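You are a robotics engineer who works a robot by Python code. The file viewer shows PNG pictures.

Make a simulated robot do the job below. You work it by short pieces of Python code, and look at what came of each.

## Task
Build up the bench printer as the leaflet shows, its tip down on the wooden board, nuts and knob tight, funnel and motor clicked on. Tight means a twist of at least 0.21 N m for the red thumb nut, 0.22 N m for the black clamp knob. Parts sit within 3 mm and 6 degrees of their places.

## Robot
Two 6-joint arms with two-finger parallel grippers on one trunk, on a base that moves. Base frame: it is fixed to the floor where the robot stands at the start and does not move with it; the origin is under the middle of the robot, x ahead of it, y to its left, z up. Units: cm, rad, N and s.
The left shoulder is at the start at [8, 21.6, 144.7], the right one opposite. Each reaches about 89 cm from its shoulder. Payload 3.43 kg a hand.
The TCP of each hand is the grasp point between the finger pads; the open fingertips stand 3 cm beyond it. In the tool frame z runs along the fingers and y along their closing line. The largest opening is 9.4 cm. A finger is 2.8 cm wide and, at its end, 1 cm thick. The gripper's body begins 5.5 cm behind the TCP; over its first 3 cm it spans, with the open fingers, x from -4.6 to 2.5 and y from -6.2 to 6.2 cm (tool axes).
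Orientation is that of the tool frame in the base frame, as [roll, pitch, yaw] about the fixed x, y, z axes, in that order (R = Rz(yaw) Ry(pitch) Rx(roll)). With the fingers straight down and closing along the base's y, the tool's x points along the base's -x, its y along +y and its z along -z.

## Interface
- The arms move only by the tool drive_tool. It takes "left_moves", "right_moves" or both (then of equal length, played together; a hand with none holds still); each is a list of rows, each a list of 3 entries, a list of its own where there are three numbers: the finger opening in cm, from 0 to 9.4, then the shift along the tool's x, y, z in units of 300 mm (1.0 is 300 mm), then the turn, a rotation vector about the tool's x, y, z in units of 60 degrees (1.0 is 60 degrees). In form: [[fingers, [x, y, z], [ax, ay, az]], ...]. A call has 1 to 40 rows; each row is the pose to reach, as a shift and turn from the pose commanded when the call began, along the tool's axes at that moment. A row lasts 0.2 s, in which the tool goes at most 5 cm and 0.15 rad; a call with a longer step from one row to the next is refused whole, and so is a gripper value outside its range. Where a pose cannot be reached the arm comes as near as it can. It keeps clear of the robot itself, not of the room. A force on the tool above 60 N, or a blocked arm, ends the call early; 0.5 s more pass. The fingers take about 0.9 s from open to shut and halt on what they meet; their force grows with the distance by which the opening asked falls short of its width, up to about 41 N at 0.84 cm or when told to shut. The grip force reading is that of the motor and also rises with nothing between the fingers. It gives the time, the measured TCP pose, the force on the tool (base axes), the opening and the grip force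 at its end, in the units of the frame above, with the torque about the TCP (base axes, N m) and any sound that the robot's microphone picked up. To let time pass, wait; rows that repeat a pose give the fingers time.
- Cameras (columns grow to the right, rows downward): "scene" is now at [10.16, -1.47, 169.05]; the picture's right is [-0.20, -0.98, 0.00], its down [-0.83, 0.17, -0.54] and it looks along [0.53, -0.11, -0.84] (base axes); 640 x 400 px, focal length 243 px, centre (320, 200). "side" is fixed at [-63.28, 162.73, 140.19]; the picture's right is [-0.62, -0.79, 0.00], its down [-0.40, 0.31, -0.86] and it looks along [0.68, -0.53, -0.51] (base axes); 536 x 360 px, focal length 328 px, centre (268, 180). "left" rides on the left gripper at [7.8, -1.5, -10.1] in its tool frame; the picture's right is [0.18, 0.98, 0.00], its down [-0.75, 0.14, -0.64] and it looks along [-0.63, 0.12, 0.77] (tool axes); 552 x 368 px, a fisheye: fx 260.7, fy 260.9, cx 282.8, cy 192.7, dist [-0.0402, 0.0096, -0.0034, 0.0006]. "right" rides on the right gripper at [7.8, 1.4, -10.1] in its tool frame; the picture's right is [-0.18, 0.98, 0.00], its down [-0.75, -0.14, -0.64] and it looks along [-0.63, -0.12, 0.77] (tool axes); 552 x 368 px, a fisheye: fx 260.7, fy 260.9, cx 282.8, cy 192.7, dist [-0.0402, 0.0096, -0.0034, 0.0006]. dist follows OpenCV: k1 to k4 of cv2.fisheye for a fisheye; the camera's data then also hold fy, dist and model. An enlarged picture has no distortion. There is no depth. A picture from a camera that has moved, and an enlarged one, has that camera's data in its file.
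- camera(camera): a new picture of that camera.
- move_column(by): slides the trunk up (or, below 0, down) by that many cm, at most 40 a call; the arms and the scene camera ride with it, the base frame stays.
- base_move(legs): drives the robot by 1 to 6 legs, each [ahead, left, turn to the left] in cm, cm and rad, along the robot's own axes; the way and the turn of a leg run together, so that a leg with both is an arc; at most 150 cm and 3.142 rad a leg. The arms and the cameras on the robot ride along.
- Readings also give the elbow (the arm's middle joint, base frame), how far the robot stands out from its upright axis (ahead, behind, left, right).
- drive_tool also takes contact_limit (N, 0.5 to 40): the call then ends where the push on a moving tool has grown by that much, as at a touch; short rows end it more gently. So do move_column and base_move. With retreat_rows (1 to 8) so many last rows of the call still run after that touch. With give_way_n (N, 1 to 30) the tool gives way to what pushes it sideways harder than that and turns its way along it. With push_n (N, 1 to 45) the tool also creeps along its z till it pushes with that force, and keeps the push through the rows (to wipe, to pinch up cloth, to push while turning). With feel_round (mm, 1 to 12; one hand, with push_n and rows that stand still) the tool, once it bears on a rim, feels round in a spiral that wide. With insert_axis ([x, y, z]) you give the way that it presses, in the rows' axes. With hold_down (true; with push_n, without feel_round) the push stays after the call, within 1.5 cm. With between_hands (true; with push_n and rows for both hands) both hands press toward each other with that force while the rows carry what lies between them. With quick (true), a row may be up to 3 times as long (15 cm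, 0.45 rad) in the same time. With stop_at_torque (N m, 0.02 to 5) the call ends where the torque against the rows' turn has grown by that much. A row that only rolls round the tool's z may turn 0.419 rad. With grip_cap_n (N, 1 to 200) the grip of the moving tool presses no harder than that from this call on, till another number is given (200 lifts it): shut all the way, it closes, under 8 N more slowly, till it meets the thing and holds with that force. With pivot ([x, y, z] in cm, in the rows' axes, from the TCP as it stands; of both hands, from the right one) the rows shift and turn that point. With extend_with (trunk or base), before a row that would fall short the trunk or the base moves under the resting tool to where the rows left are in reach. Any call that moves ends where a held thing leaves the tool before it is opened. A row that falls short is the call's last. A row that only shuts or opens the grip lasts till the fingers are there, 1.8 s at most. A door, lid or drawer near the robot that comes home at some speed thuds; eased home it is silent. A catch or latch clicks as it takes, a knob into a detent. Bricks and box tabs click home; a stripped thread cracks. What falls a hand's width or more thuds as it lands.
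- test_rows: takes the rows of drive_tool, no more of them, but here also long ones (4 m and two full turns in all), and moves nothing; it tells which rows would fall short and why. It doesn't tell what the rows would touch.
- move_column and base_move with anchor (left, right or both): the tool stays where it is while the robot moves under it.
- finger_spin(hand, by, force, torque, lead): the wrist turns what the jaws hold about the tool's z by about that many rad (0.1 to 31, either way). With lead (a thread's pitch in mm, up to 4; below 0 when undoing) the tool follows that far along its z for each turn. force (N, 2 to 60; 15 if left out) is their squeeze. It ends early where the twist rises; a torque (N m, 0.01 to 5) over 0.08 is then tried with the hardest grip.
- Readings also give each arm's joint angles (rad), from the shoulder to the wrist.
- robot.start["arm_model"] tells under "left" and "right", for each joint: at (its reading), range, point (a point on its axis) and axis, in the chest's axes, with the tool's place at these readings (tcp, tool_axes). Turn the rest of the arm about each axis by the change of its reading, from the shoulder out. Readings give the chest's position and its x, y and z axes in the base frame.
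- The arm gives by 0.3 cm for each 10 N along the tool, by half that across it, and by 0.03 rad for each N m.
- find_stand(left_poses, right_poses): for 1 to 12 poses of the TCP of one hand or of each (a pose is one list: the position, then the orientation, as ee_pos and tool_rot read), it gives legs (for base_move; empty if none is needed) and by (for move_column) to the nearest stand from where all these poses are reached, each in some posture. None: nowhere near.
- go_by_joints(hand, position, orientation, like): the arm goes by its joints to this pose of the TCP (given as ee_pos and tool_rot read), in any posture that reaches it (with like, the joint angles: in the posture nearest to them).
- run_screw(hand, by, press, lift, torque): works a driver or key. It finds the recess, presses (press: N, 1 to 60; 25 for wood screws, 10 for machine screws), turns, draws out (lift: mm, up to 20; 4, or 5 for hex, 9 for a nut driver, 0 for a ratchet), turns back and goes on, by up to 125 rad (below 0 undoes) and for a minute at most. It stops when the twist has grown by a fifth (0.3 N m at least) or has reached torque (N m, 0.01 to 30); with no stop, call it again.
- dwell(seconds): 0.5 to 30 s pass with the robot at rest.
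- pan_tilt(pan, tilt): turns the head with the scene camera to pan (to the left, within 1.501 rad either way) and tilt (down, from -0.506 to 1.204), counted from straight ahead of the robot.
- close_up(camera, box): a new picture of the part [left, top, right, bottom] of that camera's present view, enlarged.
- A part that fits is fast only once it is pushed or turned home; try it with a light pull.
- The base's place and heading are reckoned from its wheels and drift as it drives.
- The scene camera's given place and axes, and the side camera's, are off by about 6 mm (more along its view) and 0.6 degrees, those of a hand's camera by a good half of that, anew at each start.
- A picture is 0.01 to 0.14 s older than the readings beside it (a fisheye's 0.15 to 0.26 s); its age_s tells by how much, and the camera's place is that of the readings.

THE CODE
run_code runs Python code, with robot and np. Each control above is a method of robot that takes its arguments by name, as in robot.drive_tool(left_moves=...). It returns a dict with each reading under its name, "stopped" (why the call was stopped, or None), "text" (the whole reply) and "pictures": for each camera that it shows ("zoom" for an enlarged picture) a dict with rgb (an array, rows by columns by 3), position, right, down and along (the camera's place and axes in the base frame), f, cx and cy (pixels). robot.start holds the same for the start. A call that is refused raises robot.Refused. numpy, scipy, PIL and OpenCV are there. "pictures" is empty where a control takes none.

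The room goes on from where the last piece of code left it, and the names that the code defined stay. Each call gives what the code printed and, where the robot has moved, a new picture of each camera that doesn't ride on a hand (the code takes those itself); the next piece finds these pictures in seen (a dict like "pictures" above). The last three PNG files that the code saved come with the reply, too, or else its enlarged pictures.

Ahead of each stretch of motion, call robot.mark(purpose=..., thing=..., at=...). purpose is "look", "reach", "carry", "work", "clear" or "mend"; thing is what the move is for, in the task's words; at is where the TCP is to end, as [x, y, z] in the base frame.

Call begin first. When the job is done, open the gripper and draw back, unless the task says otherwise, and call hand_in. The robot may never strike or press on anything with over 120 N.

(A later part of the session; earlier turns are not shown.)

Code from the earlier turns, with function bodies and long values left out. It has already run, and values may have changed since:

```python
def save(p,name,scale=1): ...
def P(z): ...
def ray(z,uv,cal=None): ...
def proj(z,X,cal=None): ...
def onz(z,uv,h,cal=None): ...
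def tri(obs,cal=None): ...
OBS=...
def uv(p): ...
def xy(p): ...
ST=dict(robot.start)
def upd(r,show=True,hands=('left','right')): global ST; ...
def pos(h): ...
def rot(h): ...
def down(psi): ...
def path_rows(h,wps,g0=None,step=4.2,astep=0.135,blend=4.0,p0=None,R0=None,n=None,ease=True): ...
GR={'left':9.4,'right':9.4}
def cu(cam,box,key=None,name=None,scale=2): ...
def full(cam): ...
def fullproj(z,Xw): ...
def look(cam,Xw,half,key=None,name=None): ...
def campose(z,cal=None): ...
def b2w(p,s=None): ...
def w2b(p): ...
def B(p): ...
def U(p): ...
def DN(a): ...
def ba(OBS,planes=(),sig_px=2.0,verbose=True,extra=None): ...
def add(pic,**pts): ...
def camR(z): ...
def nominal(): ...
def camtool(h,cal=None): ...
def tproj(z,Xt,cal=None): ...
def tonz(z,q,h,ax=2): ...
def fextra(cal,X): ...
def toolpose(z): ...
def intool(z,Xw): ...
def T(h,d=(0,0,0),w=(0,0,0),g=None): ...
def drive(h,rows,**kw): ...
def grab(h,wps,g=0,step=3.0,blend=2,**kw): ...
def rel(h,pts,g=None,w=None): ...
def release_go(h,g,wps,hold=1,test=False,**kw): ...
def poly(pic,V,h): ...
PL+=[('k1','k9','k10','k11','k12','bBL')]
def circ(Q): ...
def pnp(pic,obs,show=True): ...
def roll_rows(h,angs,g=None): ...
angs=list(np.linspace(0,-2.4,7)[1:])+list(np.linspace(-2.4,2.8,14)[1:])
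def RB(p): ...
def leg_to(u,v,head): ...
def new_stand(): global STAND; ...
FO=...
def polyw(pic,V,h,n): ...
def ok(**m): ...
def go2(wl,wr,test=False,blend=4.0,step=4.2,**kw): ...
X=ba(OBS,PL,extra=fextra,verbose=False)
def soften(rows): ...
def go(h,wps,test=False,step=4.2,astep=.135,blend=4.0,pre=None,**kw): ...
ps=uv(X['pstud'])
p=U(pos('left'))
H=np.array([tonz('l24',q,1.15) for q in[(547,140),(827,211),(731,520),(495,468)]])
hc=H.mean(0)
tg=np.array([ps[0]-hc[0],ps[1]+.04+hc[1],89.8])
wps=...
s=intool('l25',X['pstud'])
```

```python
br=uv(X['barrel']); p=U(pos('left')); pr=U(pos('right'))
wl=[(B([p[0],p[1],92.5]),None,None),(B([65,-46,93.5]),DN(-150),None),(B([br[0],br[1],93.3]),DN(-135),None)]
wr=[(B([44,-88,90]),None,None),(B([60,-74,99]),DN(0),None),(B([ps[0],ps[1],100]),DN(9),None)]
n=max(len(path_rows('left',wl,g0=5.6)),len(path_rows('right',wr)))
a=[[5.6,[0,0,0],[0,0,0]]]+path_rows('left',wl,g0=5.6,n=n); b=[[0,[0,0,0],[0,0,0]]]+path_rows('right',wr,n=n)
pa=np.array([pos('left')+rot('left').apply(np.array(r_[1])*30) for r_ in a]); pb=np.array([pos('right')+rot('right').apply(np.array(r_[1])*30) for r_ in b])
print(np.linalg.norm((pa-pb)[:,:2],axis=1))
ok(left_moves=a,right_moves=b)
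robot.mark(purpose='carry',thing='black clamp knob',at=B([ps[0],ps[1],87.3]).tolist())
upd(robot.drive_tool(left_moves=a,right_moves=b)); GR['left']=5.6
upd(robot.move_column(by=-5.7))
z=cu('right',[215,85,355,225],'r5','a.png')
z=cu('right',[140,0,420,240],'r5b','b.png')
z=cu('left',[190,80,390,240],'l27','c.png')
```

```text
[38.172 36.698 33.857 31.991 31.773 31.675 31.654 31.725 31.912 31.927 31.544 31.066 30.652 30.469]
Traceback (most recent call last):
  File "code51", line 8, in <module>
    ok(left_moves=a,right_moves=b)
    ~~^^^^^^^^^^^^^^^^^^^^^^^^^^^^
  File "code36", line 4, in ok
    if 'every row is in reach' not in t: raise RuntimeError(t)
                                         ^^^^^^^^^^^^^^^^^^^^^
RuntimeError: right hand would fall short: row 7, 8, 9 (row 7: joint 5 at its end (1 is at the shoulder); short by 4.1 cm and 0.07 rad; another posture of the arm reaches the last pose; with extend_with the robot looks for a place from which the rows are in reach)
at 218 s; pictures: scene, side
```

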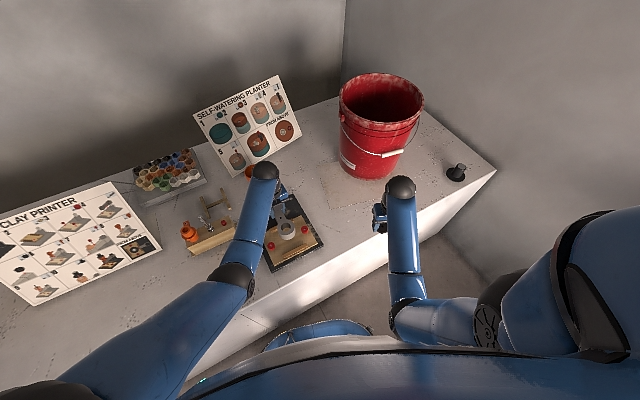

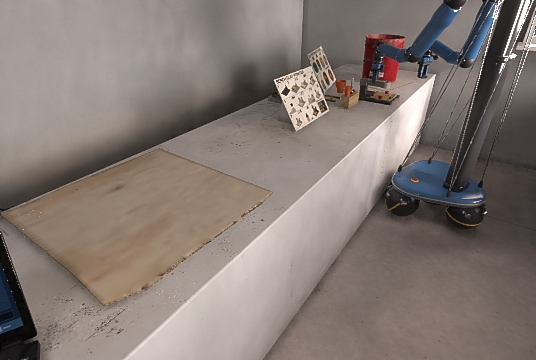

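```python
wr=[(B([48,-84,88]),None,None),(B([61,-72,94.5]),DN(0),None),(B([ps[0],ps[1],100]),DN(9),None)]
n=max(len(path_rows('left',wl,g0=5.6)),len(path_rows('right',wr)))
a=[[5.6,[0,0,0],[0,0,0]]]+path_rows('left',wl,g0=5.6,n=n); b=[[0,[0,0,0],[0,0,0]]]+path_rows('right',wr,n=n)
ok(left_moves=a,right_moves=b)
robot.mark(purpose='carry',thing='black clamp knob',at=B([ps[0],ps[1],87.3]).tolist())
upd(robot.drive_tool(left_moves=a,right_moves=b)); GR['left']=5.6
upd(robot.move_column(by=-5.7))
z=cu('right',[215,85,355,225],'r5','a.png')
z=cu('right',[140,0,420,240],'r5b','b.png')
z=cu('left',[190,80,390,240],'l27','c.png')
```

```text
clock: 222.6 | left_ee_pos: [72.92, -9.05, 92.99] | left_tool_rot: [-3.137, 0.002, 1.085] | left_contact_force: [-0.1, -0.3, 0.7] | left_ft_torque: [0.0, 0.03, 0.0] | left_gripper_width: 5.56 | left_finger_force: 0.0 | right_ee_pos: [81.54, -38.35, 99.99] | right_tool_rot: [3.141, -0.002, -2.686] | right_contact_force: [0.1, 0.4, -0.3] | right_ft_torque: [-0.01, 0.02, 0.01] | right_gripper_width: 4.53 | right_finger_force: 40.3 | left joints allow a turn about the tool's z of: [0.524, -5.236] | right joints allow a turn about the tool's z of: [2.967, -2.967] | trunk travel left (down, up): [-68.2, 15.8] | robot x, y, heading: [17.13, -45.0, -0.004] | chest position: [16.93, -45.19, 135.09] | stops so far: 1
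clock: 223.8 | left_ee_pos: [73.0, -9.02, 87.28] | left_tool_rot: [-3.138, 0.006, 1.084] | left_contact_force: [-0.4, -0.3, -0.8] | left_ft_torque: [-0.01, 0.03, 0.0] | left_gripper_width: 5.56 | left_finger_force: 0.0 | right_ee_pos: [81.63, -38.21, 94.38] | right_tool_rot: [3.139, 0.0, -2.687] | right_contact_force: [-0.7, 0.3, 0.2] | right_ft_torque: [-0.04, -0.02, 0.04] | right_gripper_width: 4.53 | right_finger_force: 40.0 | trunk travel left (down, up): [-62.5, 21.5] | robot x, y, heading: [17.13, -45.01, -0.004] | chest position: [16.91, -45.18, 129.46] | stops so far: 1
at 224 s; pictures: scene, side, a.png, b.png, c.png
```

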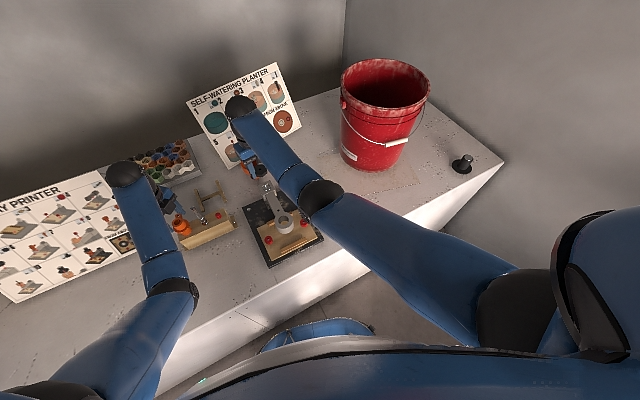

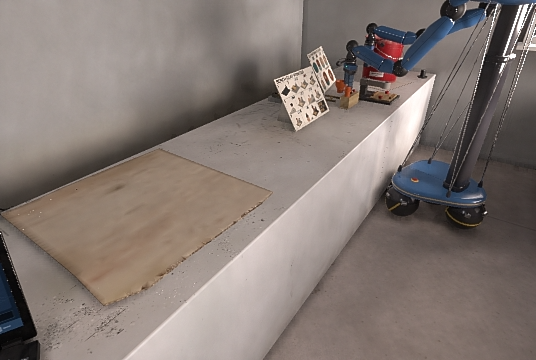

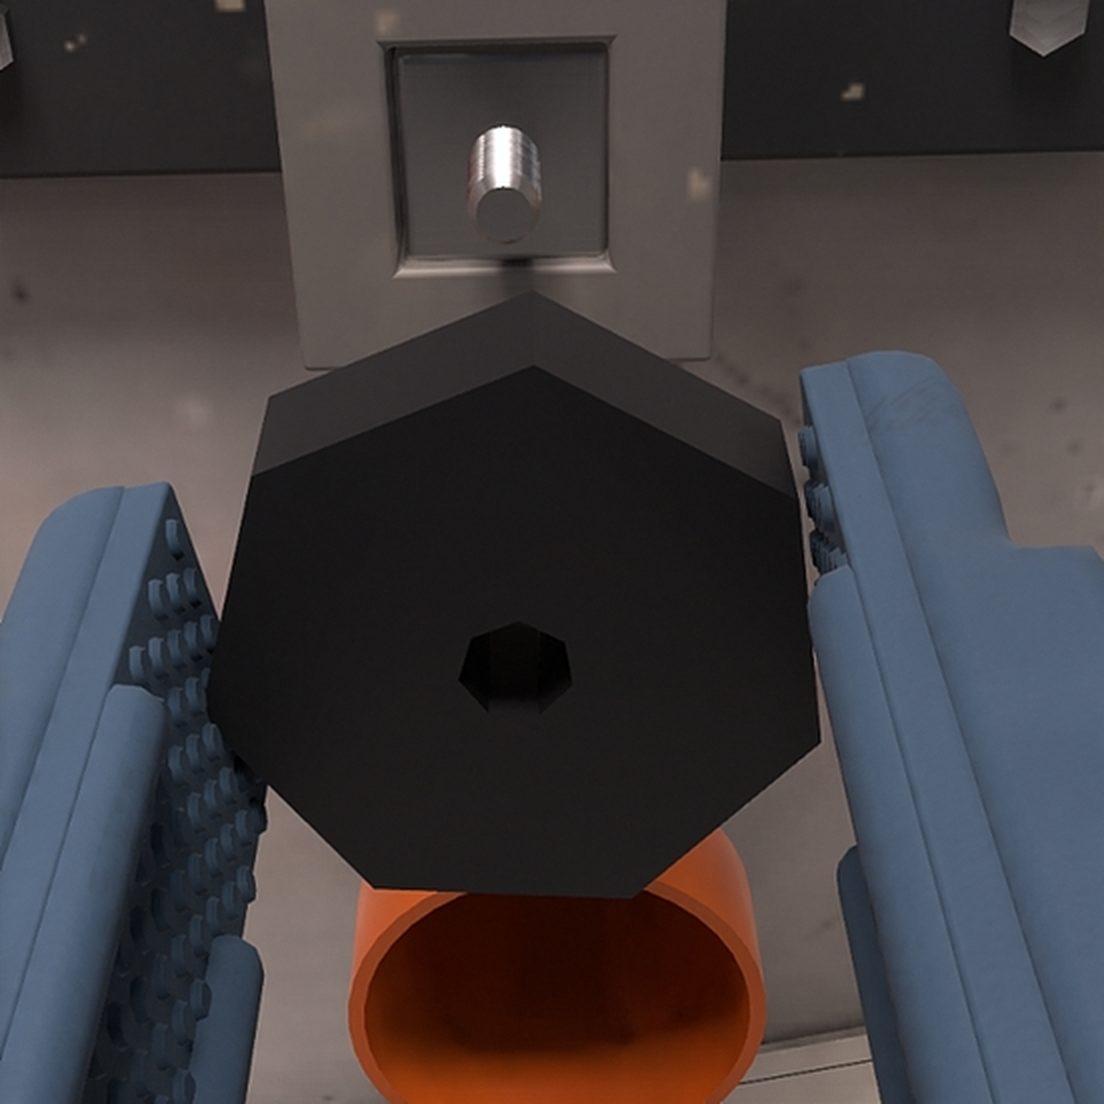

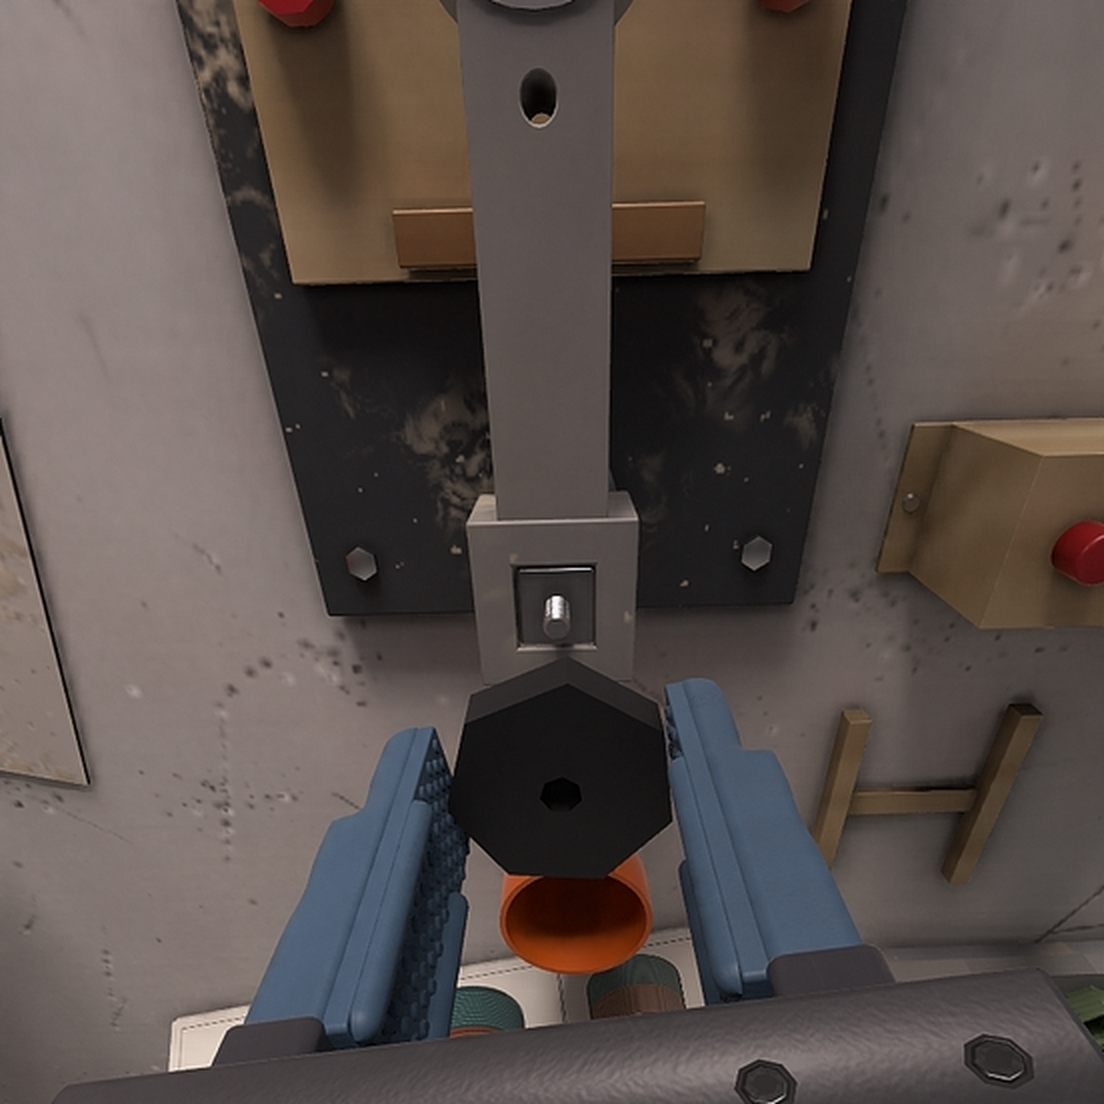

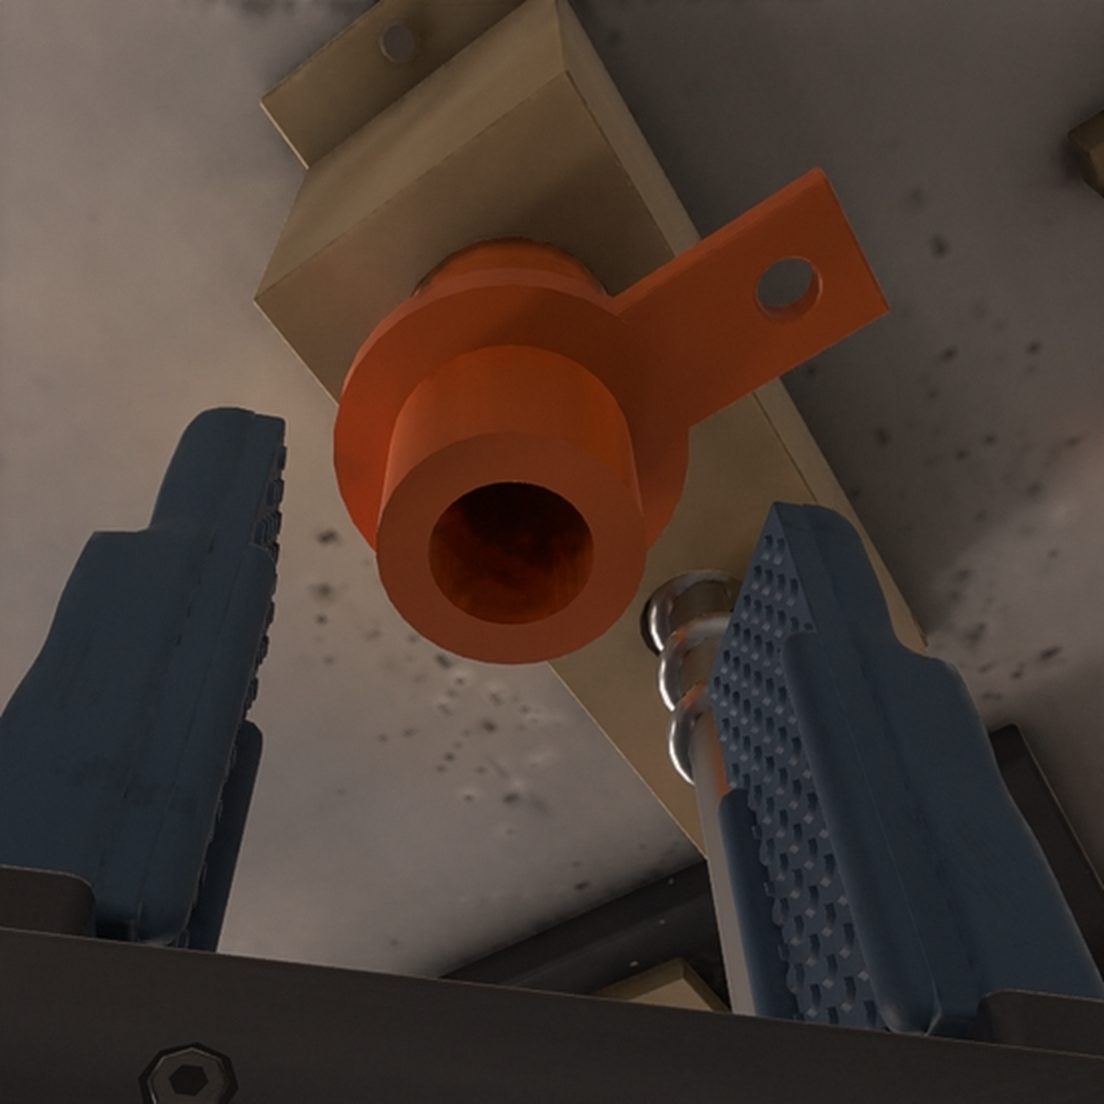

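```python
nominal()
add('r5',pstud=(503,214)); add('r5b',boltL=(757,553),boltR=(361,564),k6=(720,468),k11=(684,583),k5=(456,550),k12=(825,214),bBL=(794,603),bBR=(328,615))
add('l25',boltL=(206,103),boltR=(948,296),k6=(292,307),k11=(352,59),k12=(189,602),k10=(176,869),k9=(195,923),bFL=(160,963)); add('l25b',pstud=(635,508))
FO+=[('r5',4.53,1,-1,(169,480)),('r5',4.53,1,1,(801,371))]
X=ba(OBS,PL,extra=fextra)
s=intool('r5',X['pstud']); print(s); s=tonz('r5',(503,214),s[2]); print(s,uv(X['pstud']),toolpose('r5')[1].as_euler('xyz'))
VK=[(535,366),(794,497),(821,741),(636,898),(372,887),(252,476)]
for h in (1.7,1.8,1.9): print(circ([tonz('r5',q,h) for q in VK]))
z=look('scene',xy([56,-61,82]),10,'s16','a.png')
z=cu('right',[262,95,298,125],'r5c','b.png')
```

```text
cost 62.3 479
scene [-0.177 -0.508  0.184] [-0.034  0.045  0.327] sd [0.135 0.186 0.118]
side [ 0.099 -0.299 -0.292] [-0.105 -0.095  0.33 ] sd [0.255 0.269 0.407]
left [-0.089 -0.146 -0.278] [-0.069  0.003  0.102] sd [0.02  0.023 0.031]
right [ 0.105 -0.218  0.517] [-0.084  0.172  0.297] sd [0.027 0.025 0.027]
('st', 1) [ 0.306 -0.336 -0.001] [-0.003  0.007  0.05 ] sd [0.101 0.106 0.028]
('st', 2) [ 0.812 -0.787  0.003] [0.002 0.002 0.319] sd [0.174 0.198 0.029]
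('st', 3) [-0.067 -0.608  0.   ] [ 0.004 -0.003  0.244] sd [0.114 0.134 0.028]
('v', 'right', 223.8) [ 0.051  0.08  -0.053] [ 0.01  -0.011  0.01 ] sd [0.068 0.066 0.081]
[ 0.132 -0.117 10.379]
[ 0.129 -0.118 10.379] [ 66.177 -61.265  83.954] [ 3.14  -0.001 -2.686]
(array([0.064, 0.024, 1.7  ]), np.float64(4.753))
(array([-0.004,  0.011,  1.8  ]), np.float64(4.795))
(array([-0.071, -0.002,  1.9  ]), np.float64(4.838))
at 224 s; pictures: a.png, b.png
```

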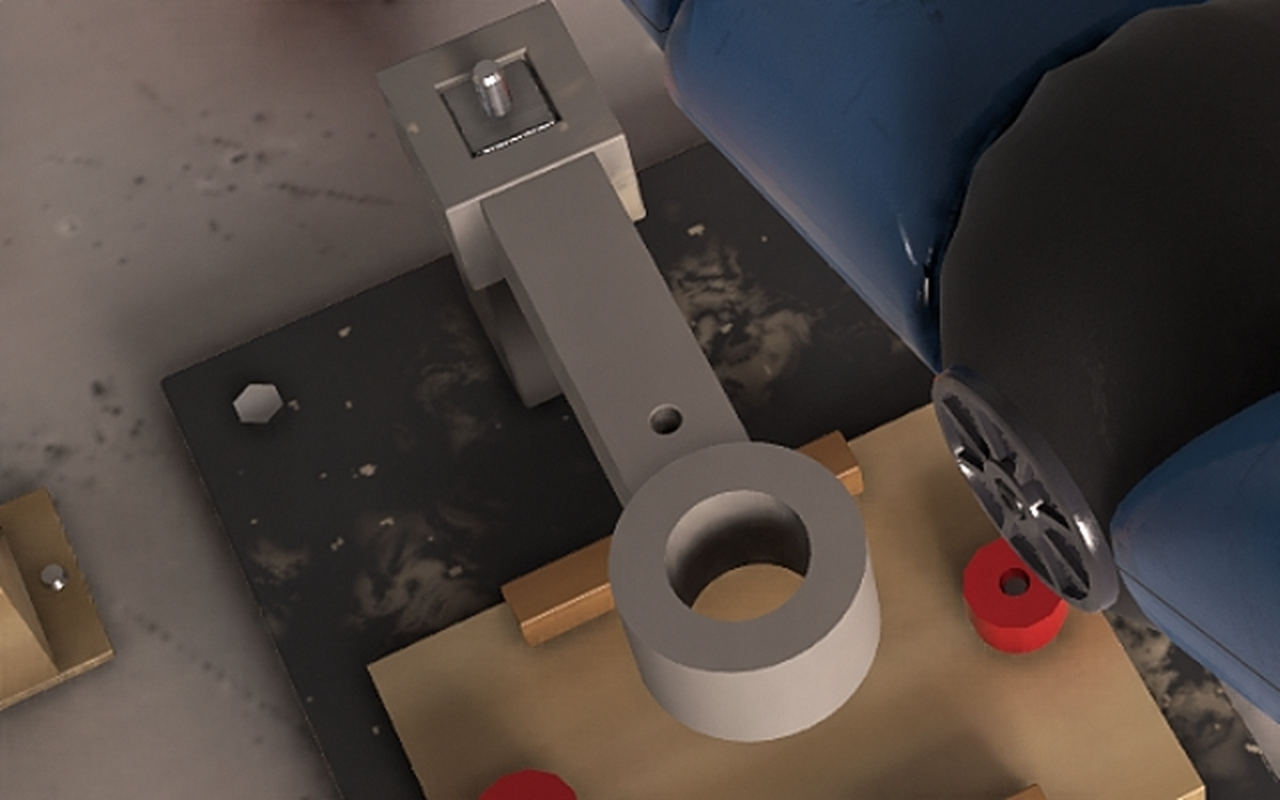

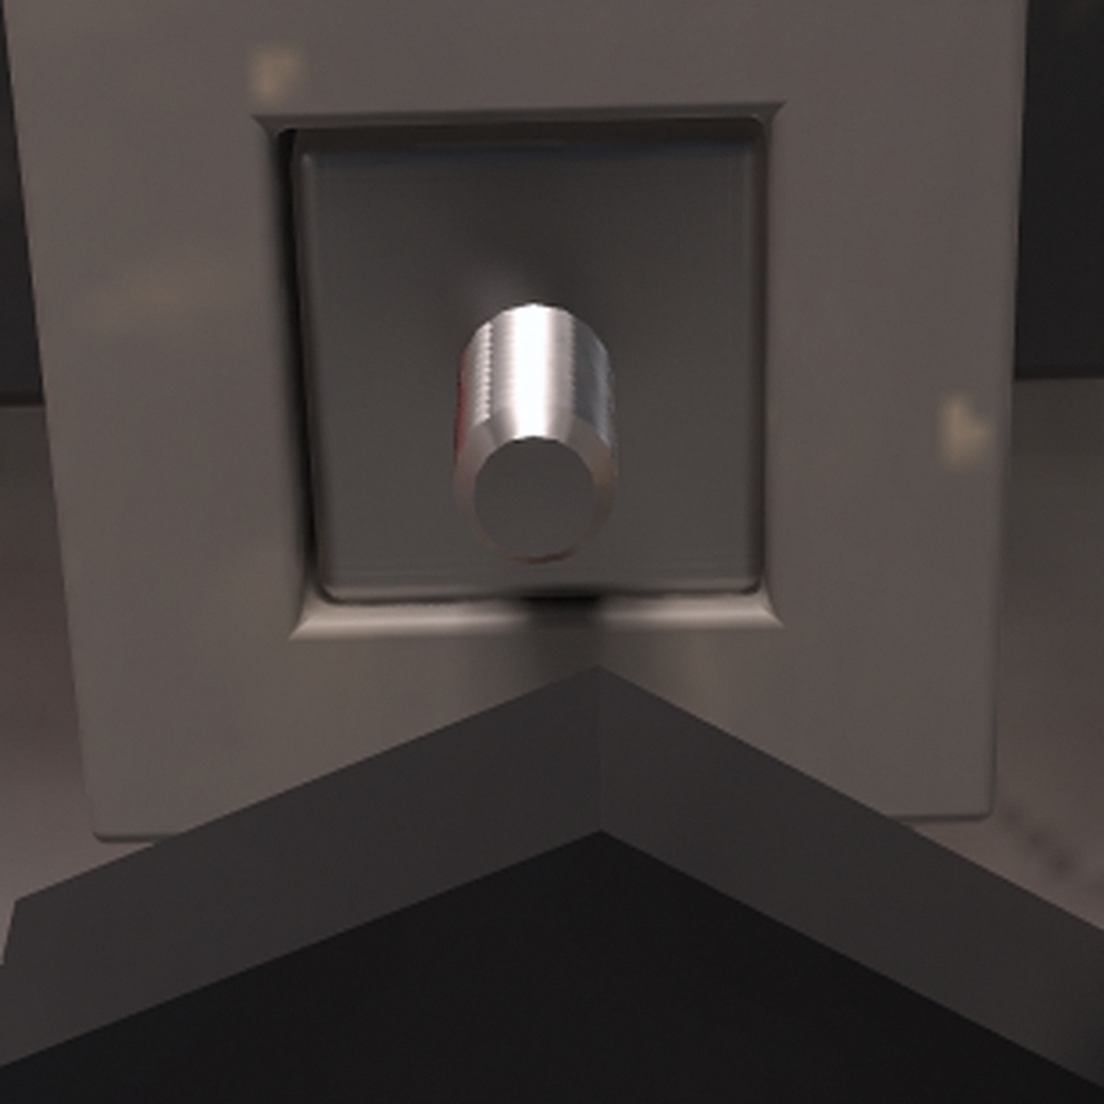

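```python
dx,dy=.13,-.125
rows=rel('right',[(dx,dy,d) for d in (1.5,3.5,5.5,6.4,6.7,6.95,7.15,7.35,7.55,7.75,7.95,8.15)]); ok(right_moves=rel('right',[(dx,dy,4),(dx,dy,8.8)]))
robot.mark(purpose='carry',thing='black clamp knob',at=T('right',(dx,dy,7))[0].tolist())
r=drive('right',rows,contact_limit=5)
z=cu('right',[140,0,420,240],'r6b','a.png')
z=look('side',X['pstud']-[3,0,0],10,'d17','b.png')
```

```text
clock: 228.7 | right_ee_pos: [81.51, -38.51, 86.7] | right_tool_rot: [3.139, 0.0, -2.687] | right_contact_force: [0.3, 0.2, 0.8] | right_ft_torque: [-0.01, 0.02, 0.0] | right_gripper_width: 4.55 | right_finger_force: 40.4 | right joints allow a turn about the tool's z of: [2.967, -2.967] | trunk travel left (down, up): [-62.6, 21.4] | robot x, y, heading: [17.13, -45.01, -0.004] | chest position: [16.89, -45.19, 129.46] | stops so far: 1 | stopped in row 12 (right hand): the force on the tool changed by as much as was asked; the commanded pose now lies on the row's line, as far along as the tool got
at 229 s; pictures: scene, side, a.png, b.png
```

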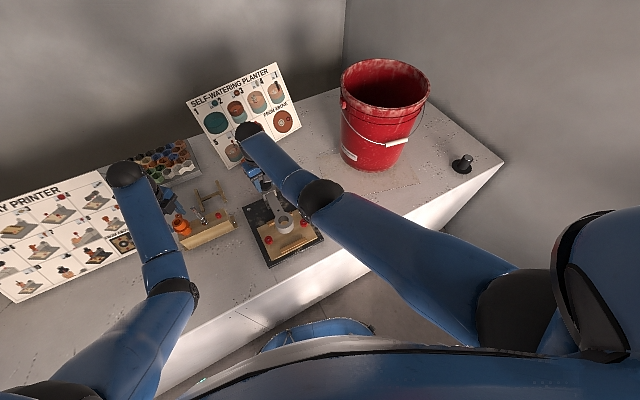

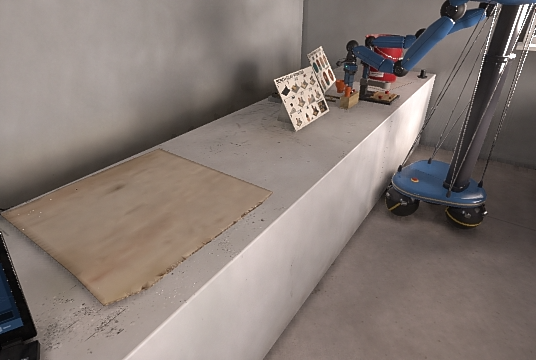

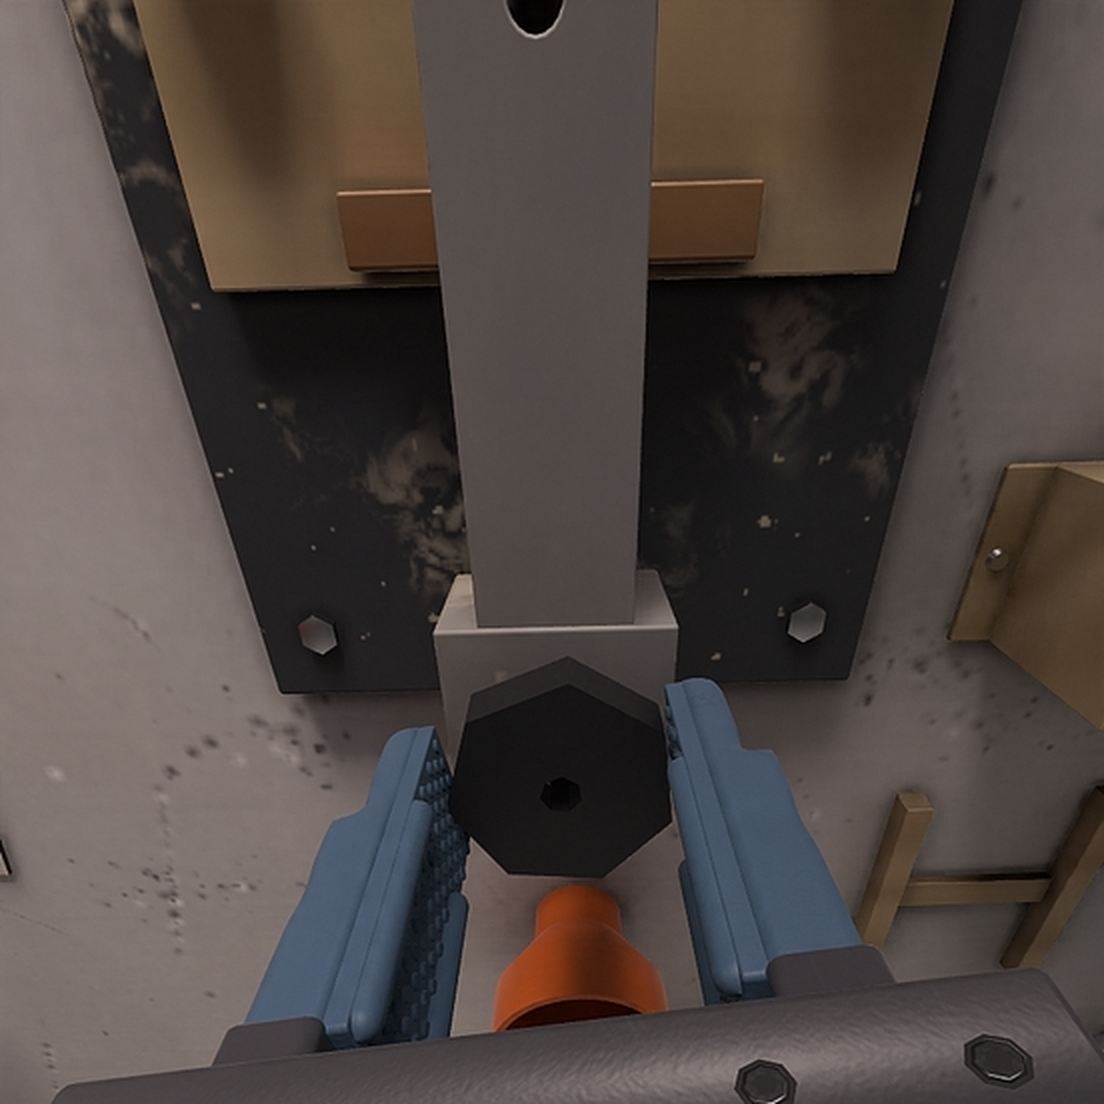

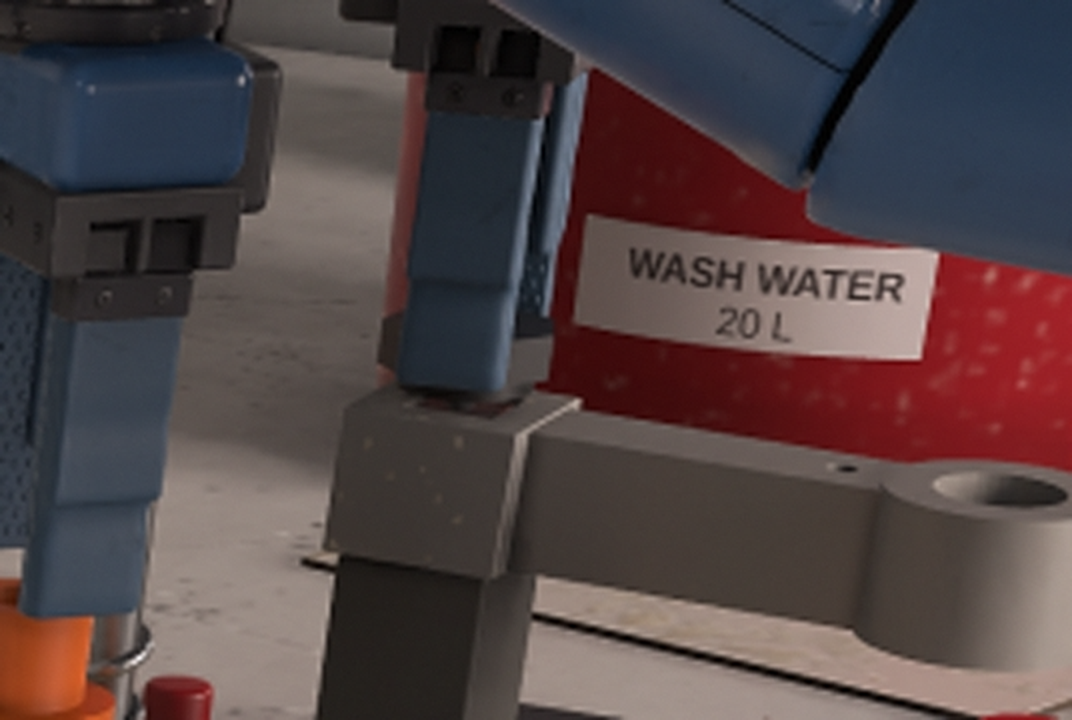

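```python
robot.mark(purpose='work',thing='black clamp knob',at=(pos('right')-[0,0,.8]).tolist())
r=drive('right',roll_rows('right',angs),push_n=4)
z=cu('right',[215,85,355,225],'r7','a.png')
z=look('side',X['pstud']-[3,0,0],10,'d18','b.png')
```

```text
clock: 233.9 | right_ee_pos: [81.63, -38.41, 86.13] | right_tool_rot: [3.14, 0.001, 0.802] | right_contact_force: [-0.9, 1.1, 5.0] | right_ft_torque: [-0.01, 0.01, 0.04] | right_gripper_width: 4.63 | right_finger_force: 41.1 | right joints allow a turn about the tool's z of: [0.175, -5.76] | trunk travel left (down, up): [-62.6, 21.4] | robot x, y, heading: [17.13, -45.01, -0.004] | chest position: [16.87, -45.15, 129.46] | stops so far: 1
at 234 s; pictures: scene, side, a.png, b.png
```

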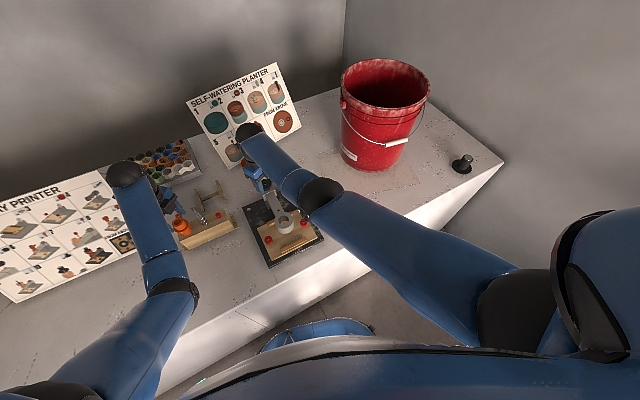

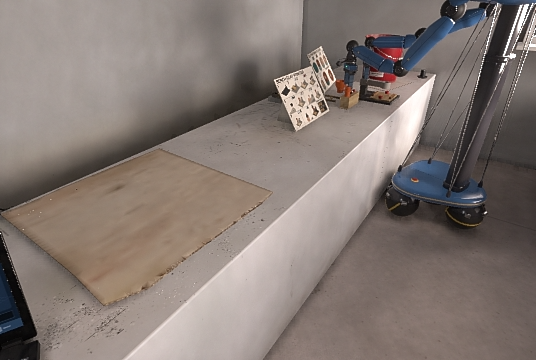

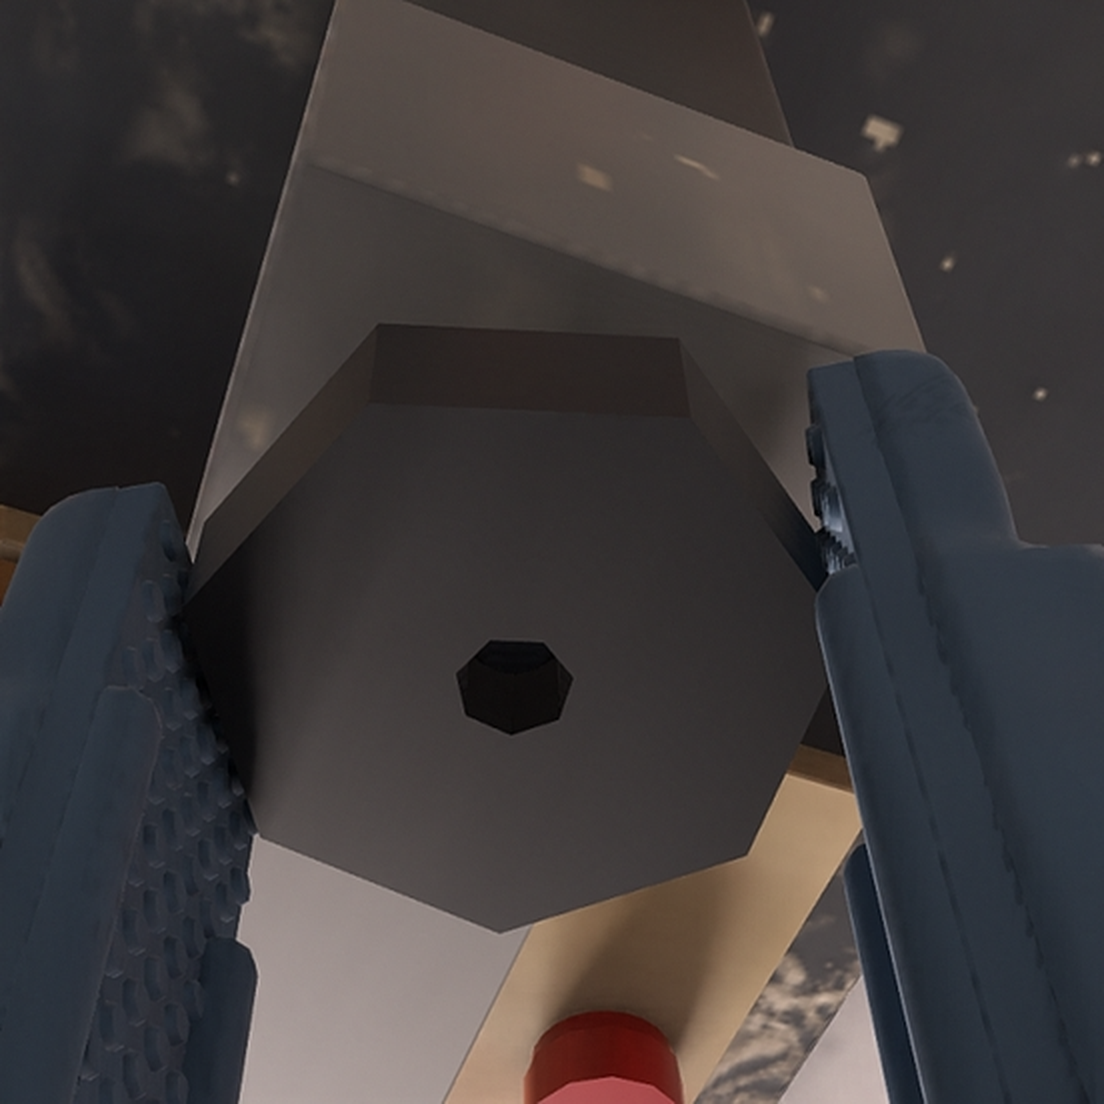

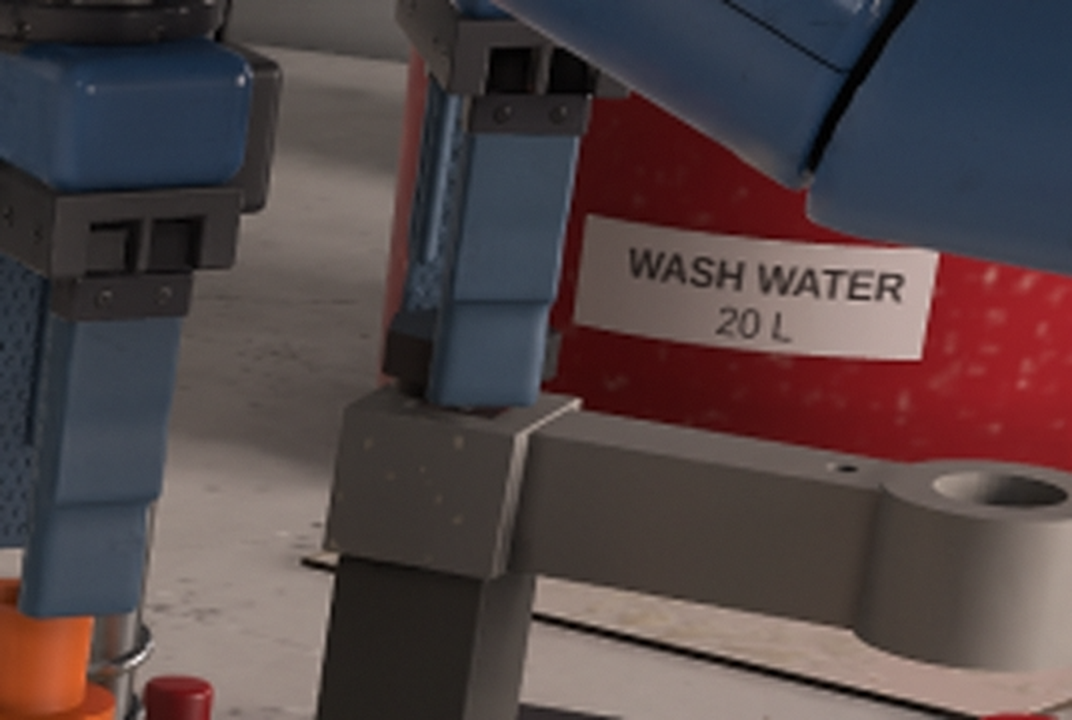

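```python
VK=[(368,403),(689,415),(749,855),(499,934),(253,831)]
for h in (1.6,1.7,1.8): print(circ([tonz('r7',q,h) for q in VK]))
robot.mark(purpose='work',thing='black clamp knob',at=(pos('right')-[0,0,.3]).tolist())
r=drive('right',rel('right',[(0,0,-.33),(0,0,-.33)]))
print(ST['right_contact_force'],ST.get('right_mean force'))
```

```text
(array([0.005, 0.005, 1.6  ]), np.float64(4.855))
(array([-0.063, -0.009,  1.7  ]), np.float64(4.898))
(array([-0.132, -0.023,  1.8  ]), np.float64(4.942))
clock: 234.4 | right_ee_pos: [81.63, -38.41, 86.13] | right_tool_rot: [3.14, 0.001, 0.802] | right_contact_force: [1.2, 2.7, -0.6] | right_ft_torque: [0.0, -0.02, 0.02] | right_gripper_width: 4.63 | right_finger_force: 40.7 | right joints allow a turn about the tool's z of: [0.175, -5.76] | trunk travel left (down, up): [-62.6, 21.4] | robot x, y, heading: [17.13, -45.01, -0.004] | chest position: [16.95, -45.16, 129.48] | stops so far: 1
[1.2, 2.7, -0.6] [0.25, 0.17, -0.26]
at 234 s; pictures: scene, side
```

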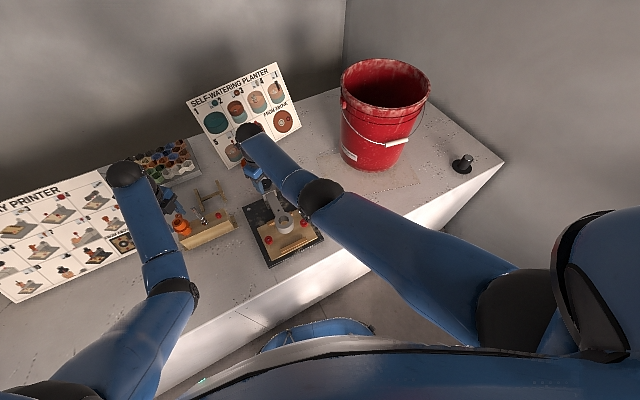

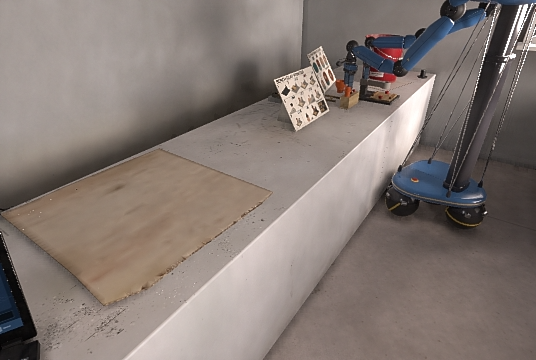

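```python
r=drive('right',rel('right',[(0,0,-.2),(0,0,-.2)]))
print(ST['right_contact_force'],ST.get('right_mean force'))
if min(ST['right_contact_force'][2],ST['right_mean force'][2])<-2:
    r=upd(robot.finger_spin(hand='right',by=31,force=15,torque=0.35,lead=1.1),hands=('right',))
z=cu('right',[215,85,355,225],'r8','a.png')
z=look('side',X['pstud']-[3,0,0],10,'d19','b.png')
```

```text
clock: 234.9 | right_ee_pos: [81.63, -38.41, 86.13] | right_tool_rot: [3.14, 0.001, 0.802] | right_contact_force: [1.3, 4.2, -4.4] | right_ft_torque: [0.07, -0.04, 0.05] | right_gripper_width: 4.63 | right_finger_force: 40.4 | right joints allow a turn about the tool's z of: [0.175, -5.76] | trunk travel left (down, up): [-62.6, 21.4] | robot x, y, heading: [17.13, -45.0, -0.004] | chest position: [17.0, -45.13, 129.48] | stops so far: 1
[1.3, 4.2, -4.4] [0.25, 0.17, -0.26]
clock: 301.9 | right_ee_pos: [81.62, -38.33, 85.74] | right_tool_rot: [3.141, 0.0, -2.929] | right_contact_force: [1.1, 0.4, 0.2] | right_mean force: [-0.48, 0.1, 0.07] | right_ft_torque: [0.01, -0.01, -0.02] | right_gripper_width: 7.03 | right_finger_force: 0.1 | trunk travel left (down, up): [-62.5, 21.5] | robot x, y, heading: [17.13, -45.01, -0.004] | chest position: [16.95, -45.16, 129.44] | stops so far: 1 | fingers rolled: 20.473 | strokes: 9 | stopped: the twist at the wrist rose to the torque asked for
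at 302 s; pictures: scene, side, a.png, b.png
```

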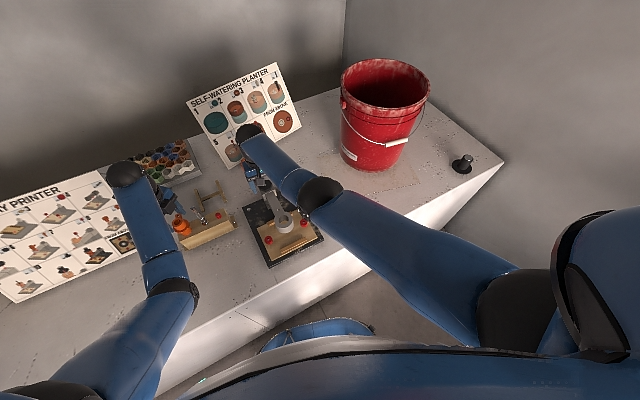

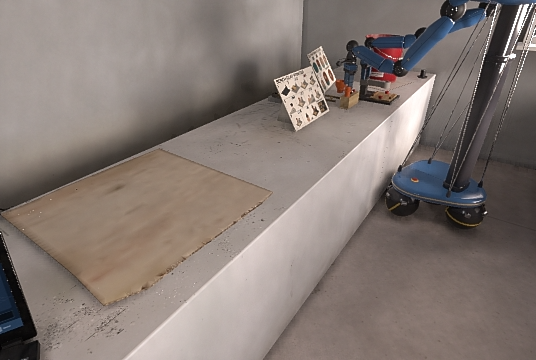

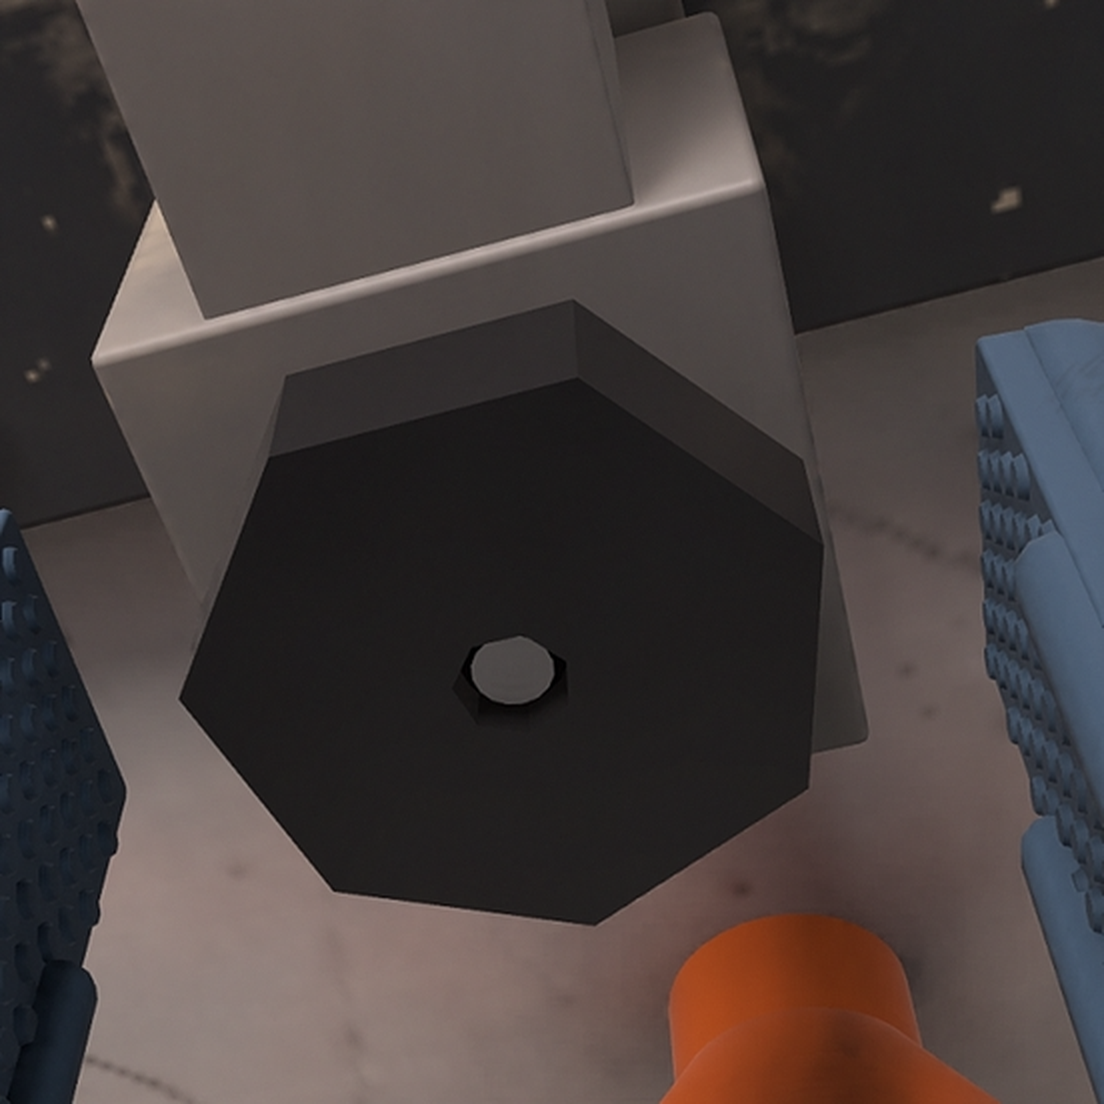

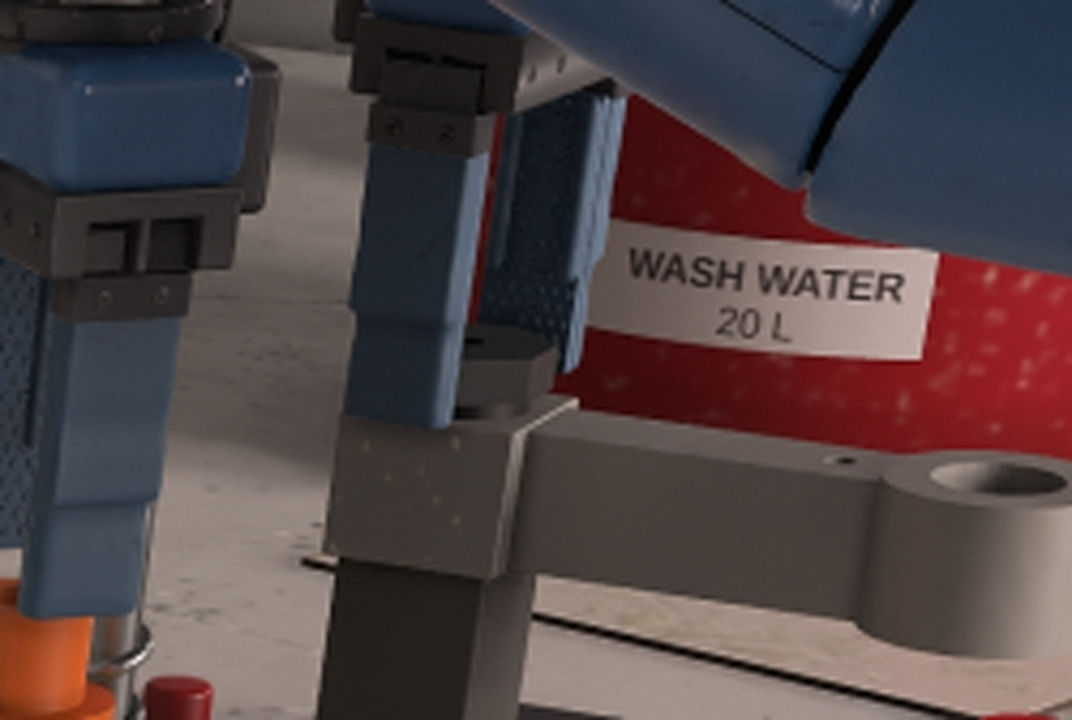

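```python
GR['right']=7.0
z=cu('left',[190,80,390,240],'l28','a.png')
z=look('scene',xy([56,-61,82]),10,'s17','b.png')
z=cu('right',[140,0,420,240],'r8b','c.png')
```

```text
at 302 s; pictures: a.png, b.png, c.png
```

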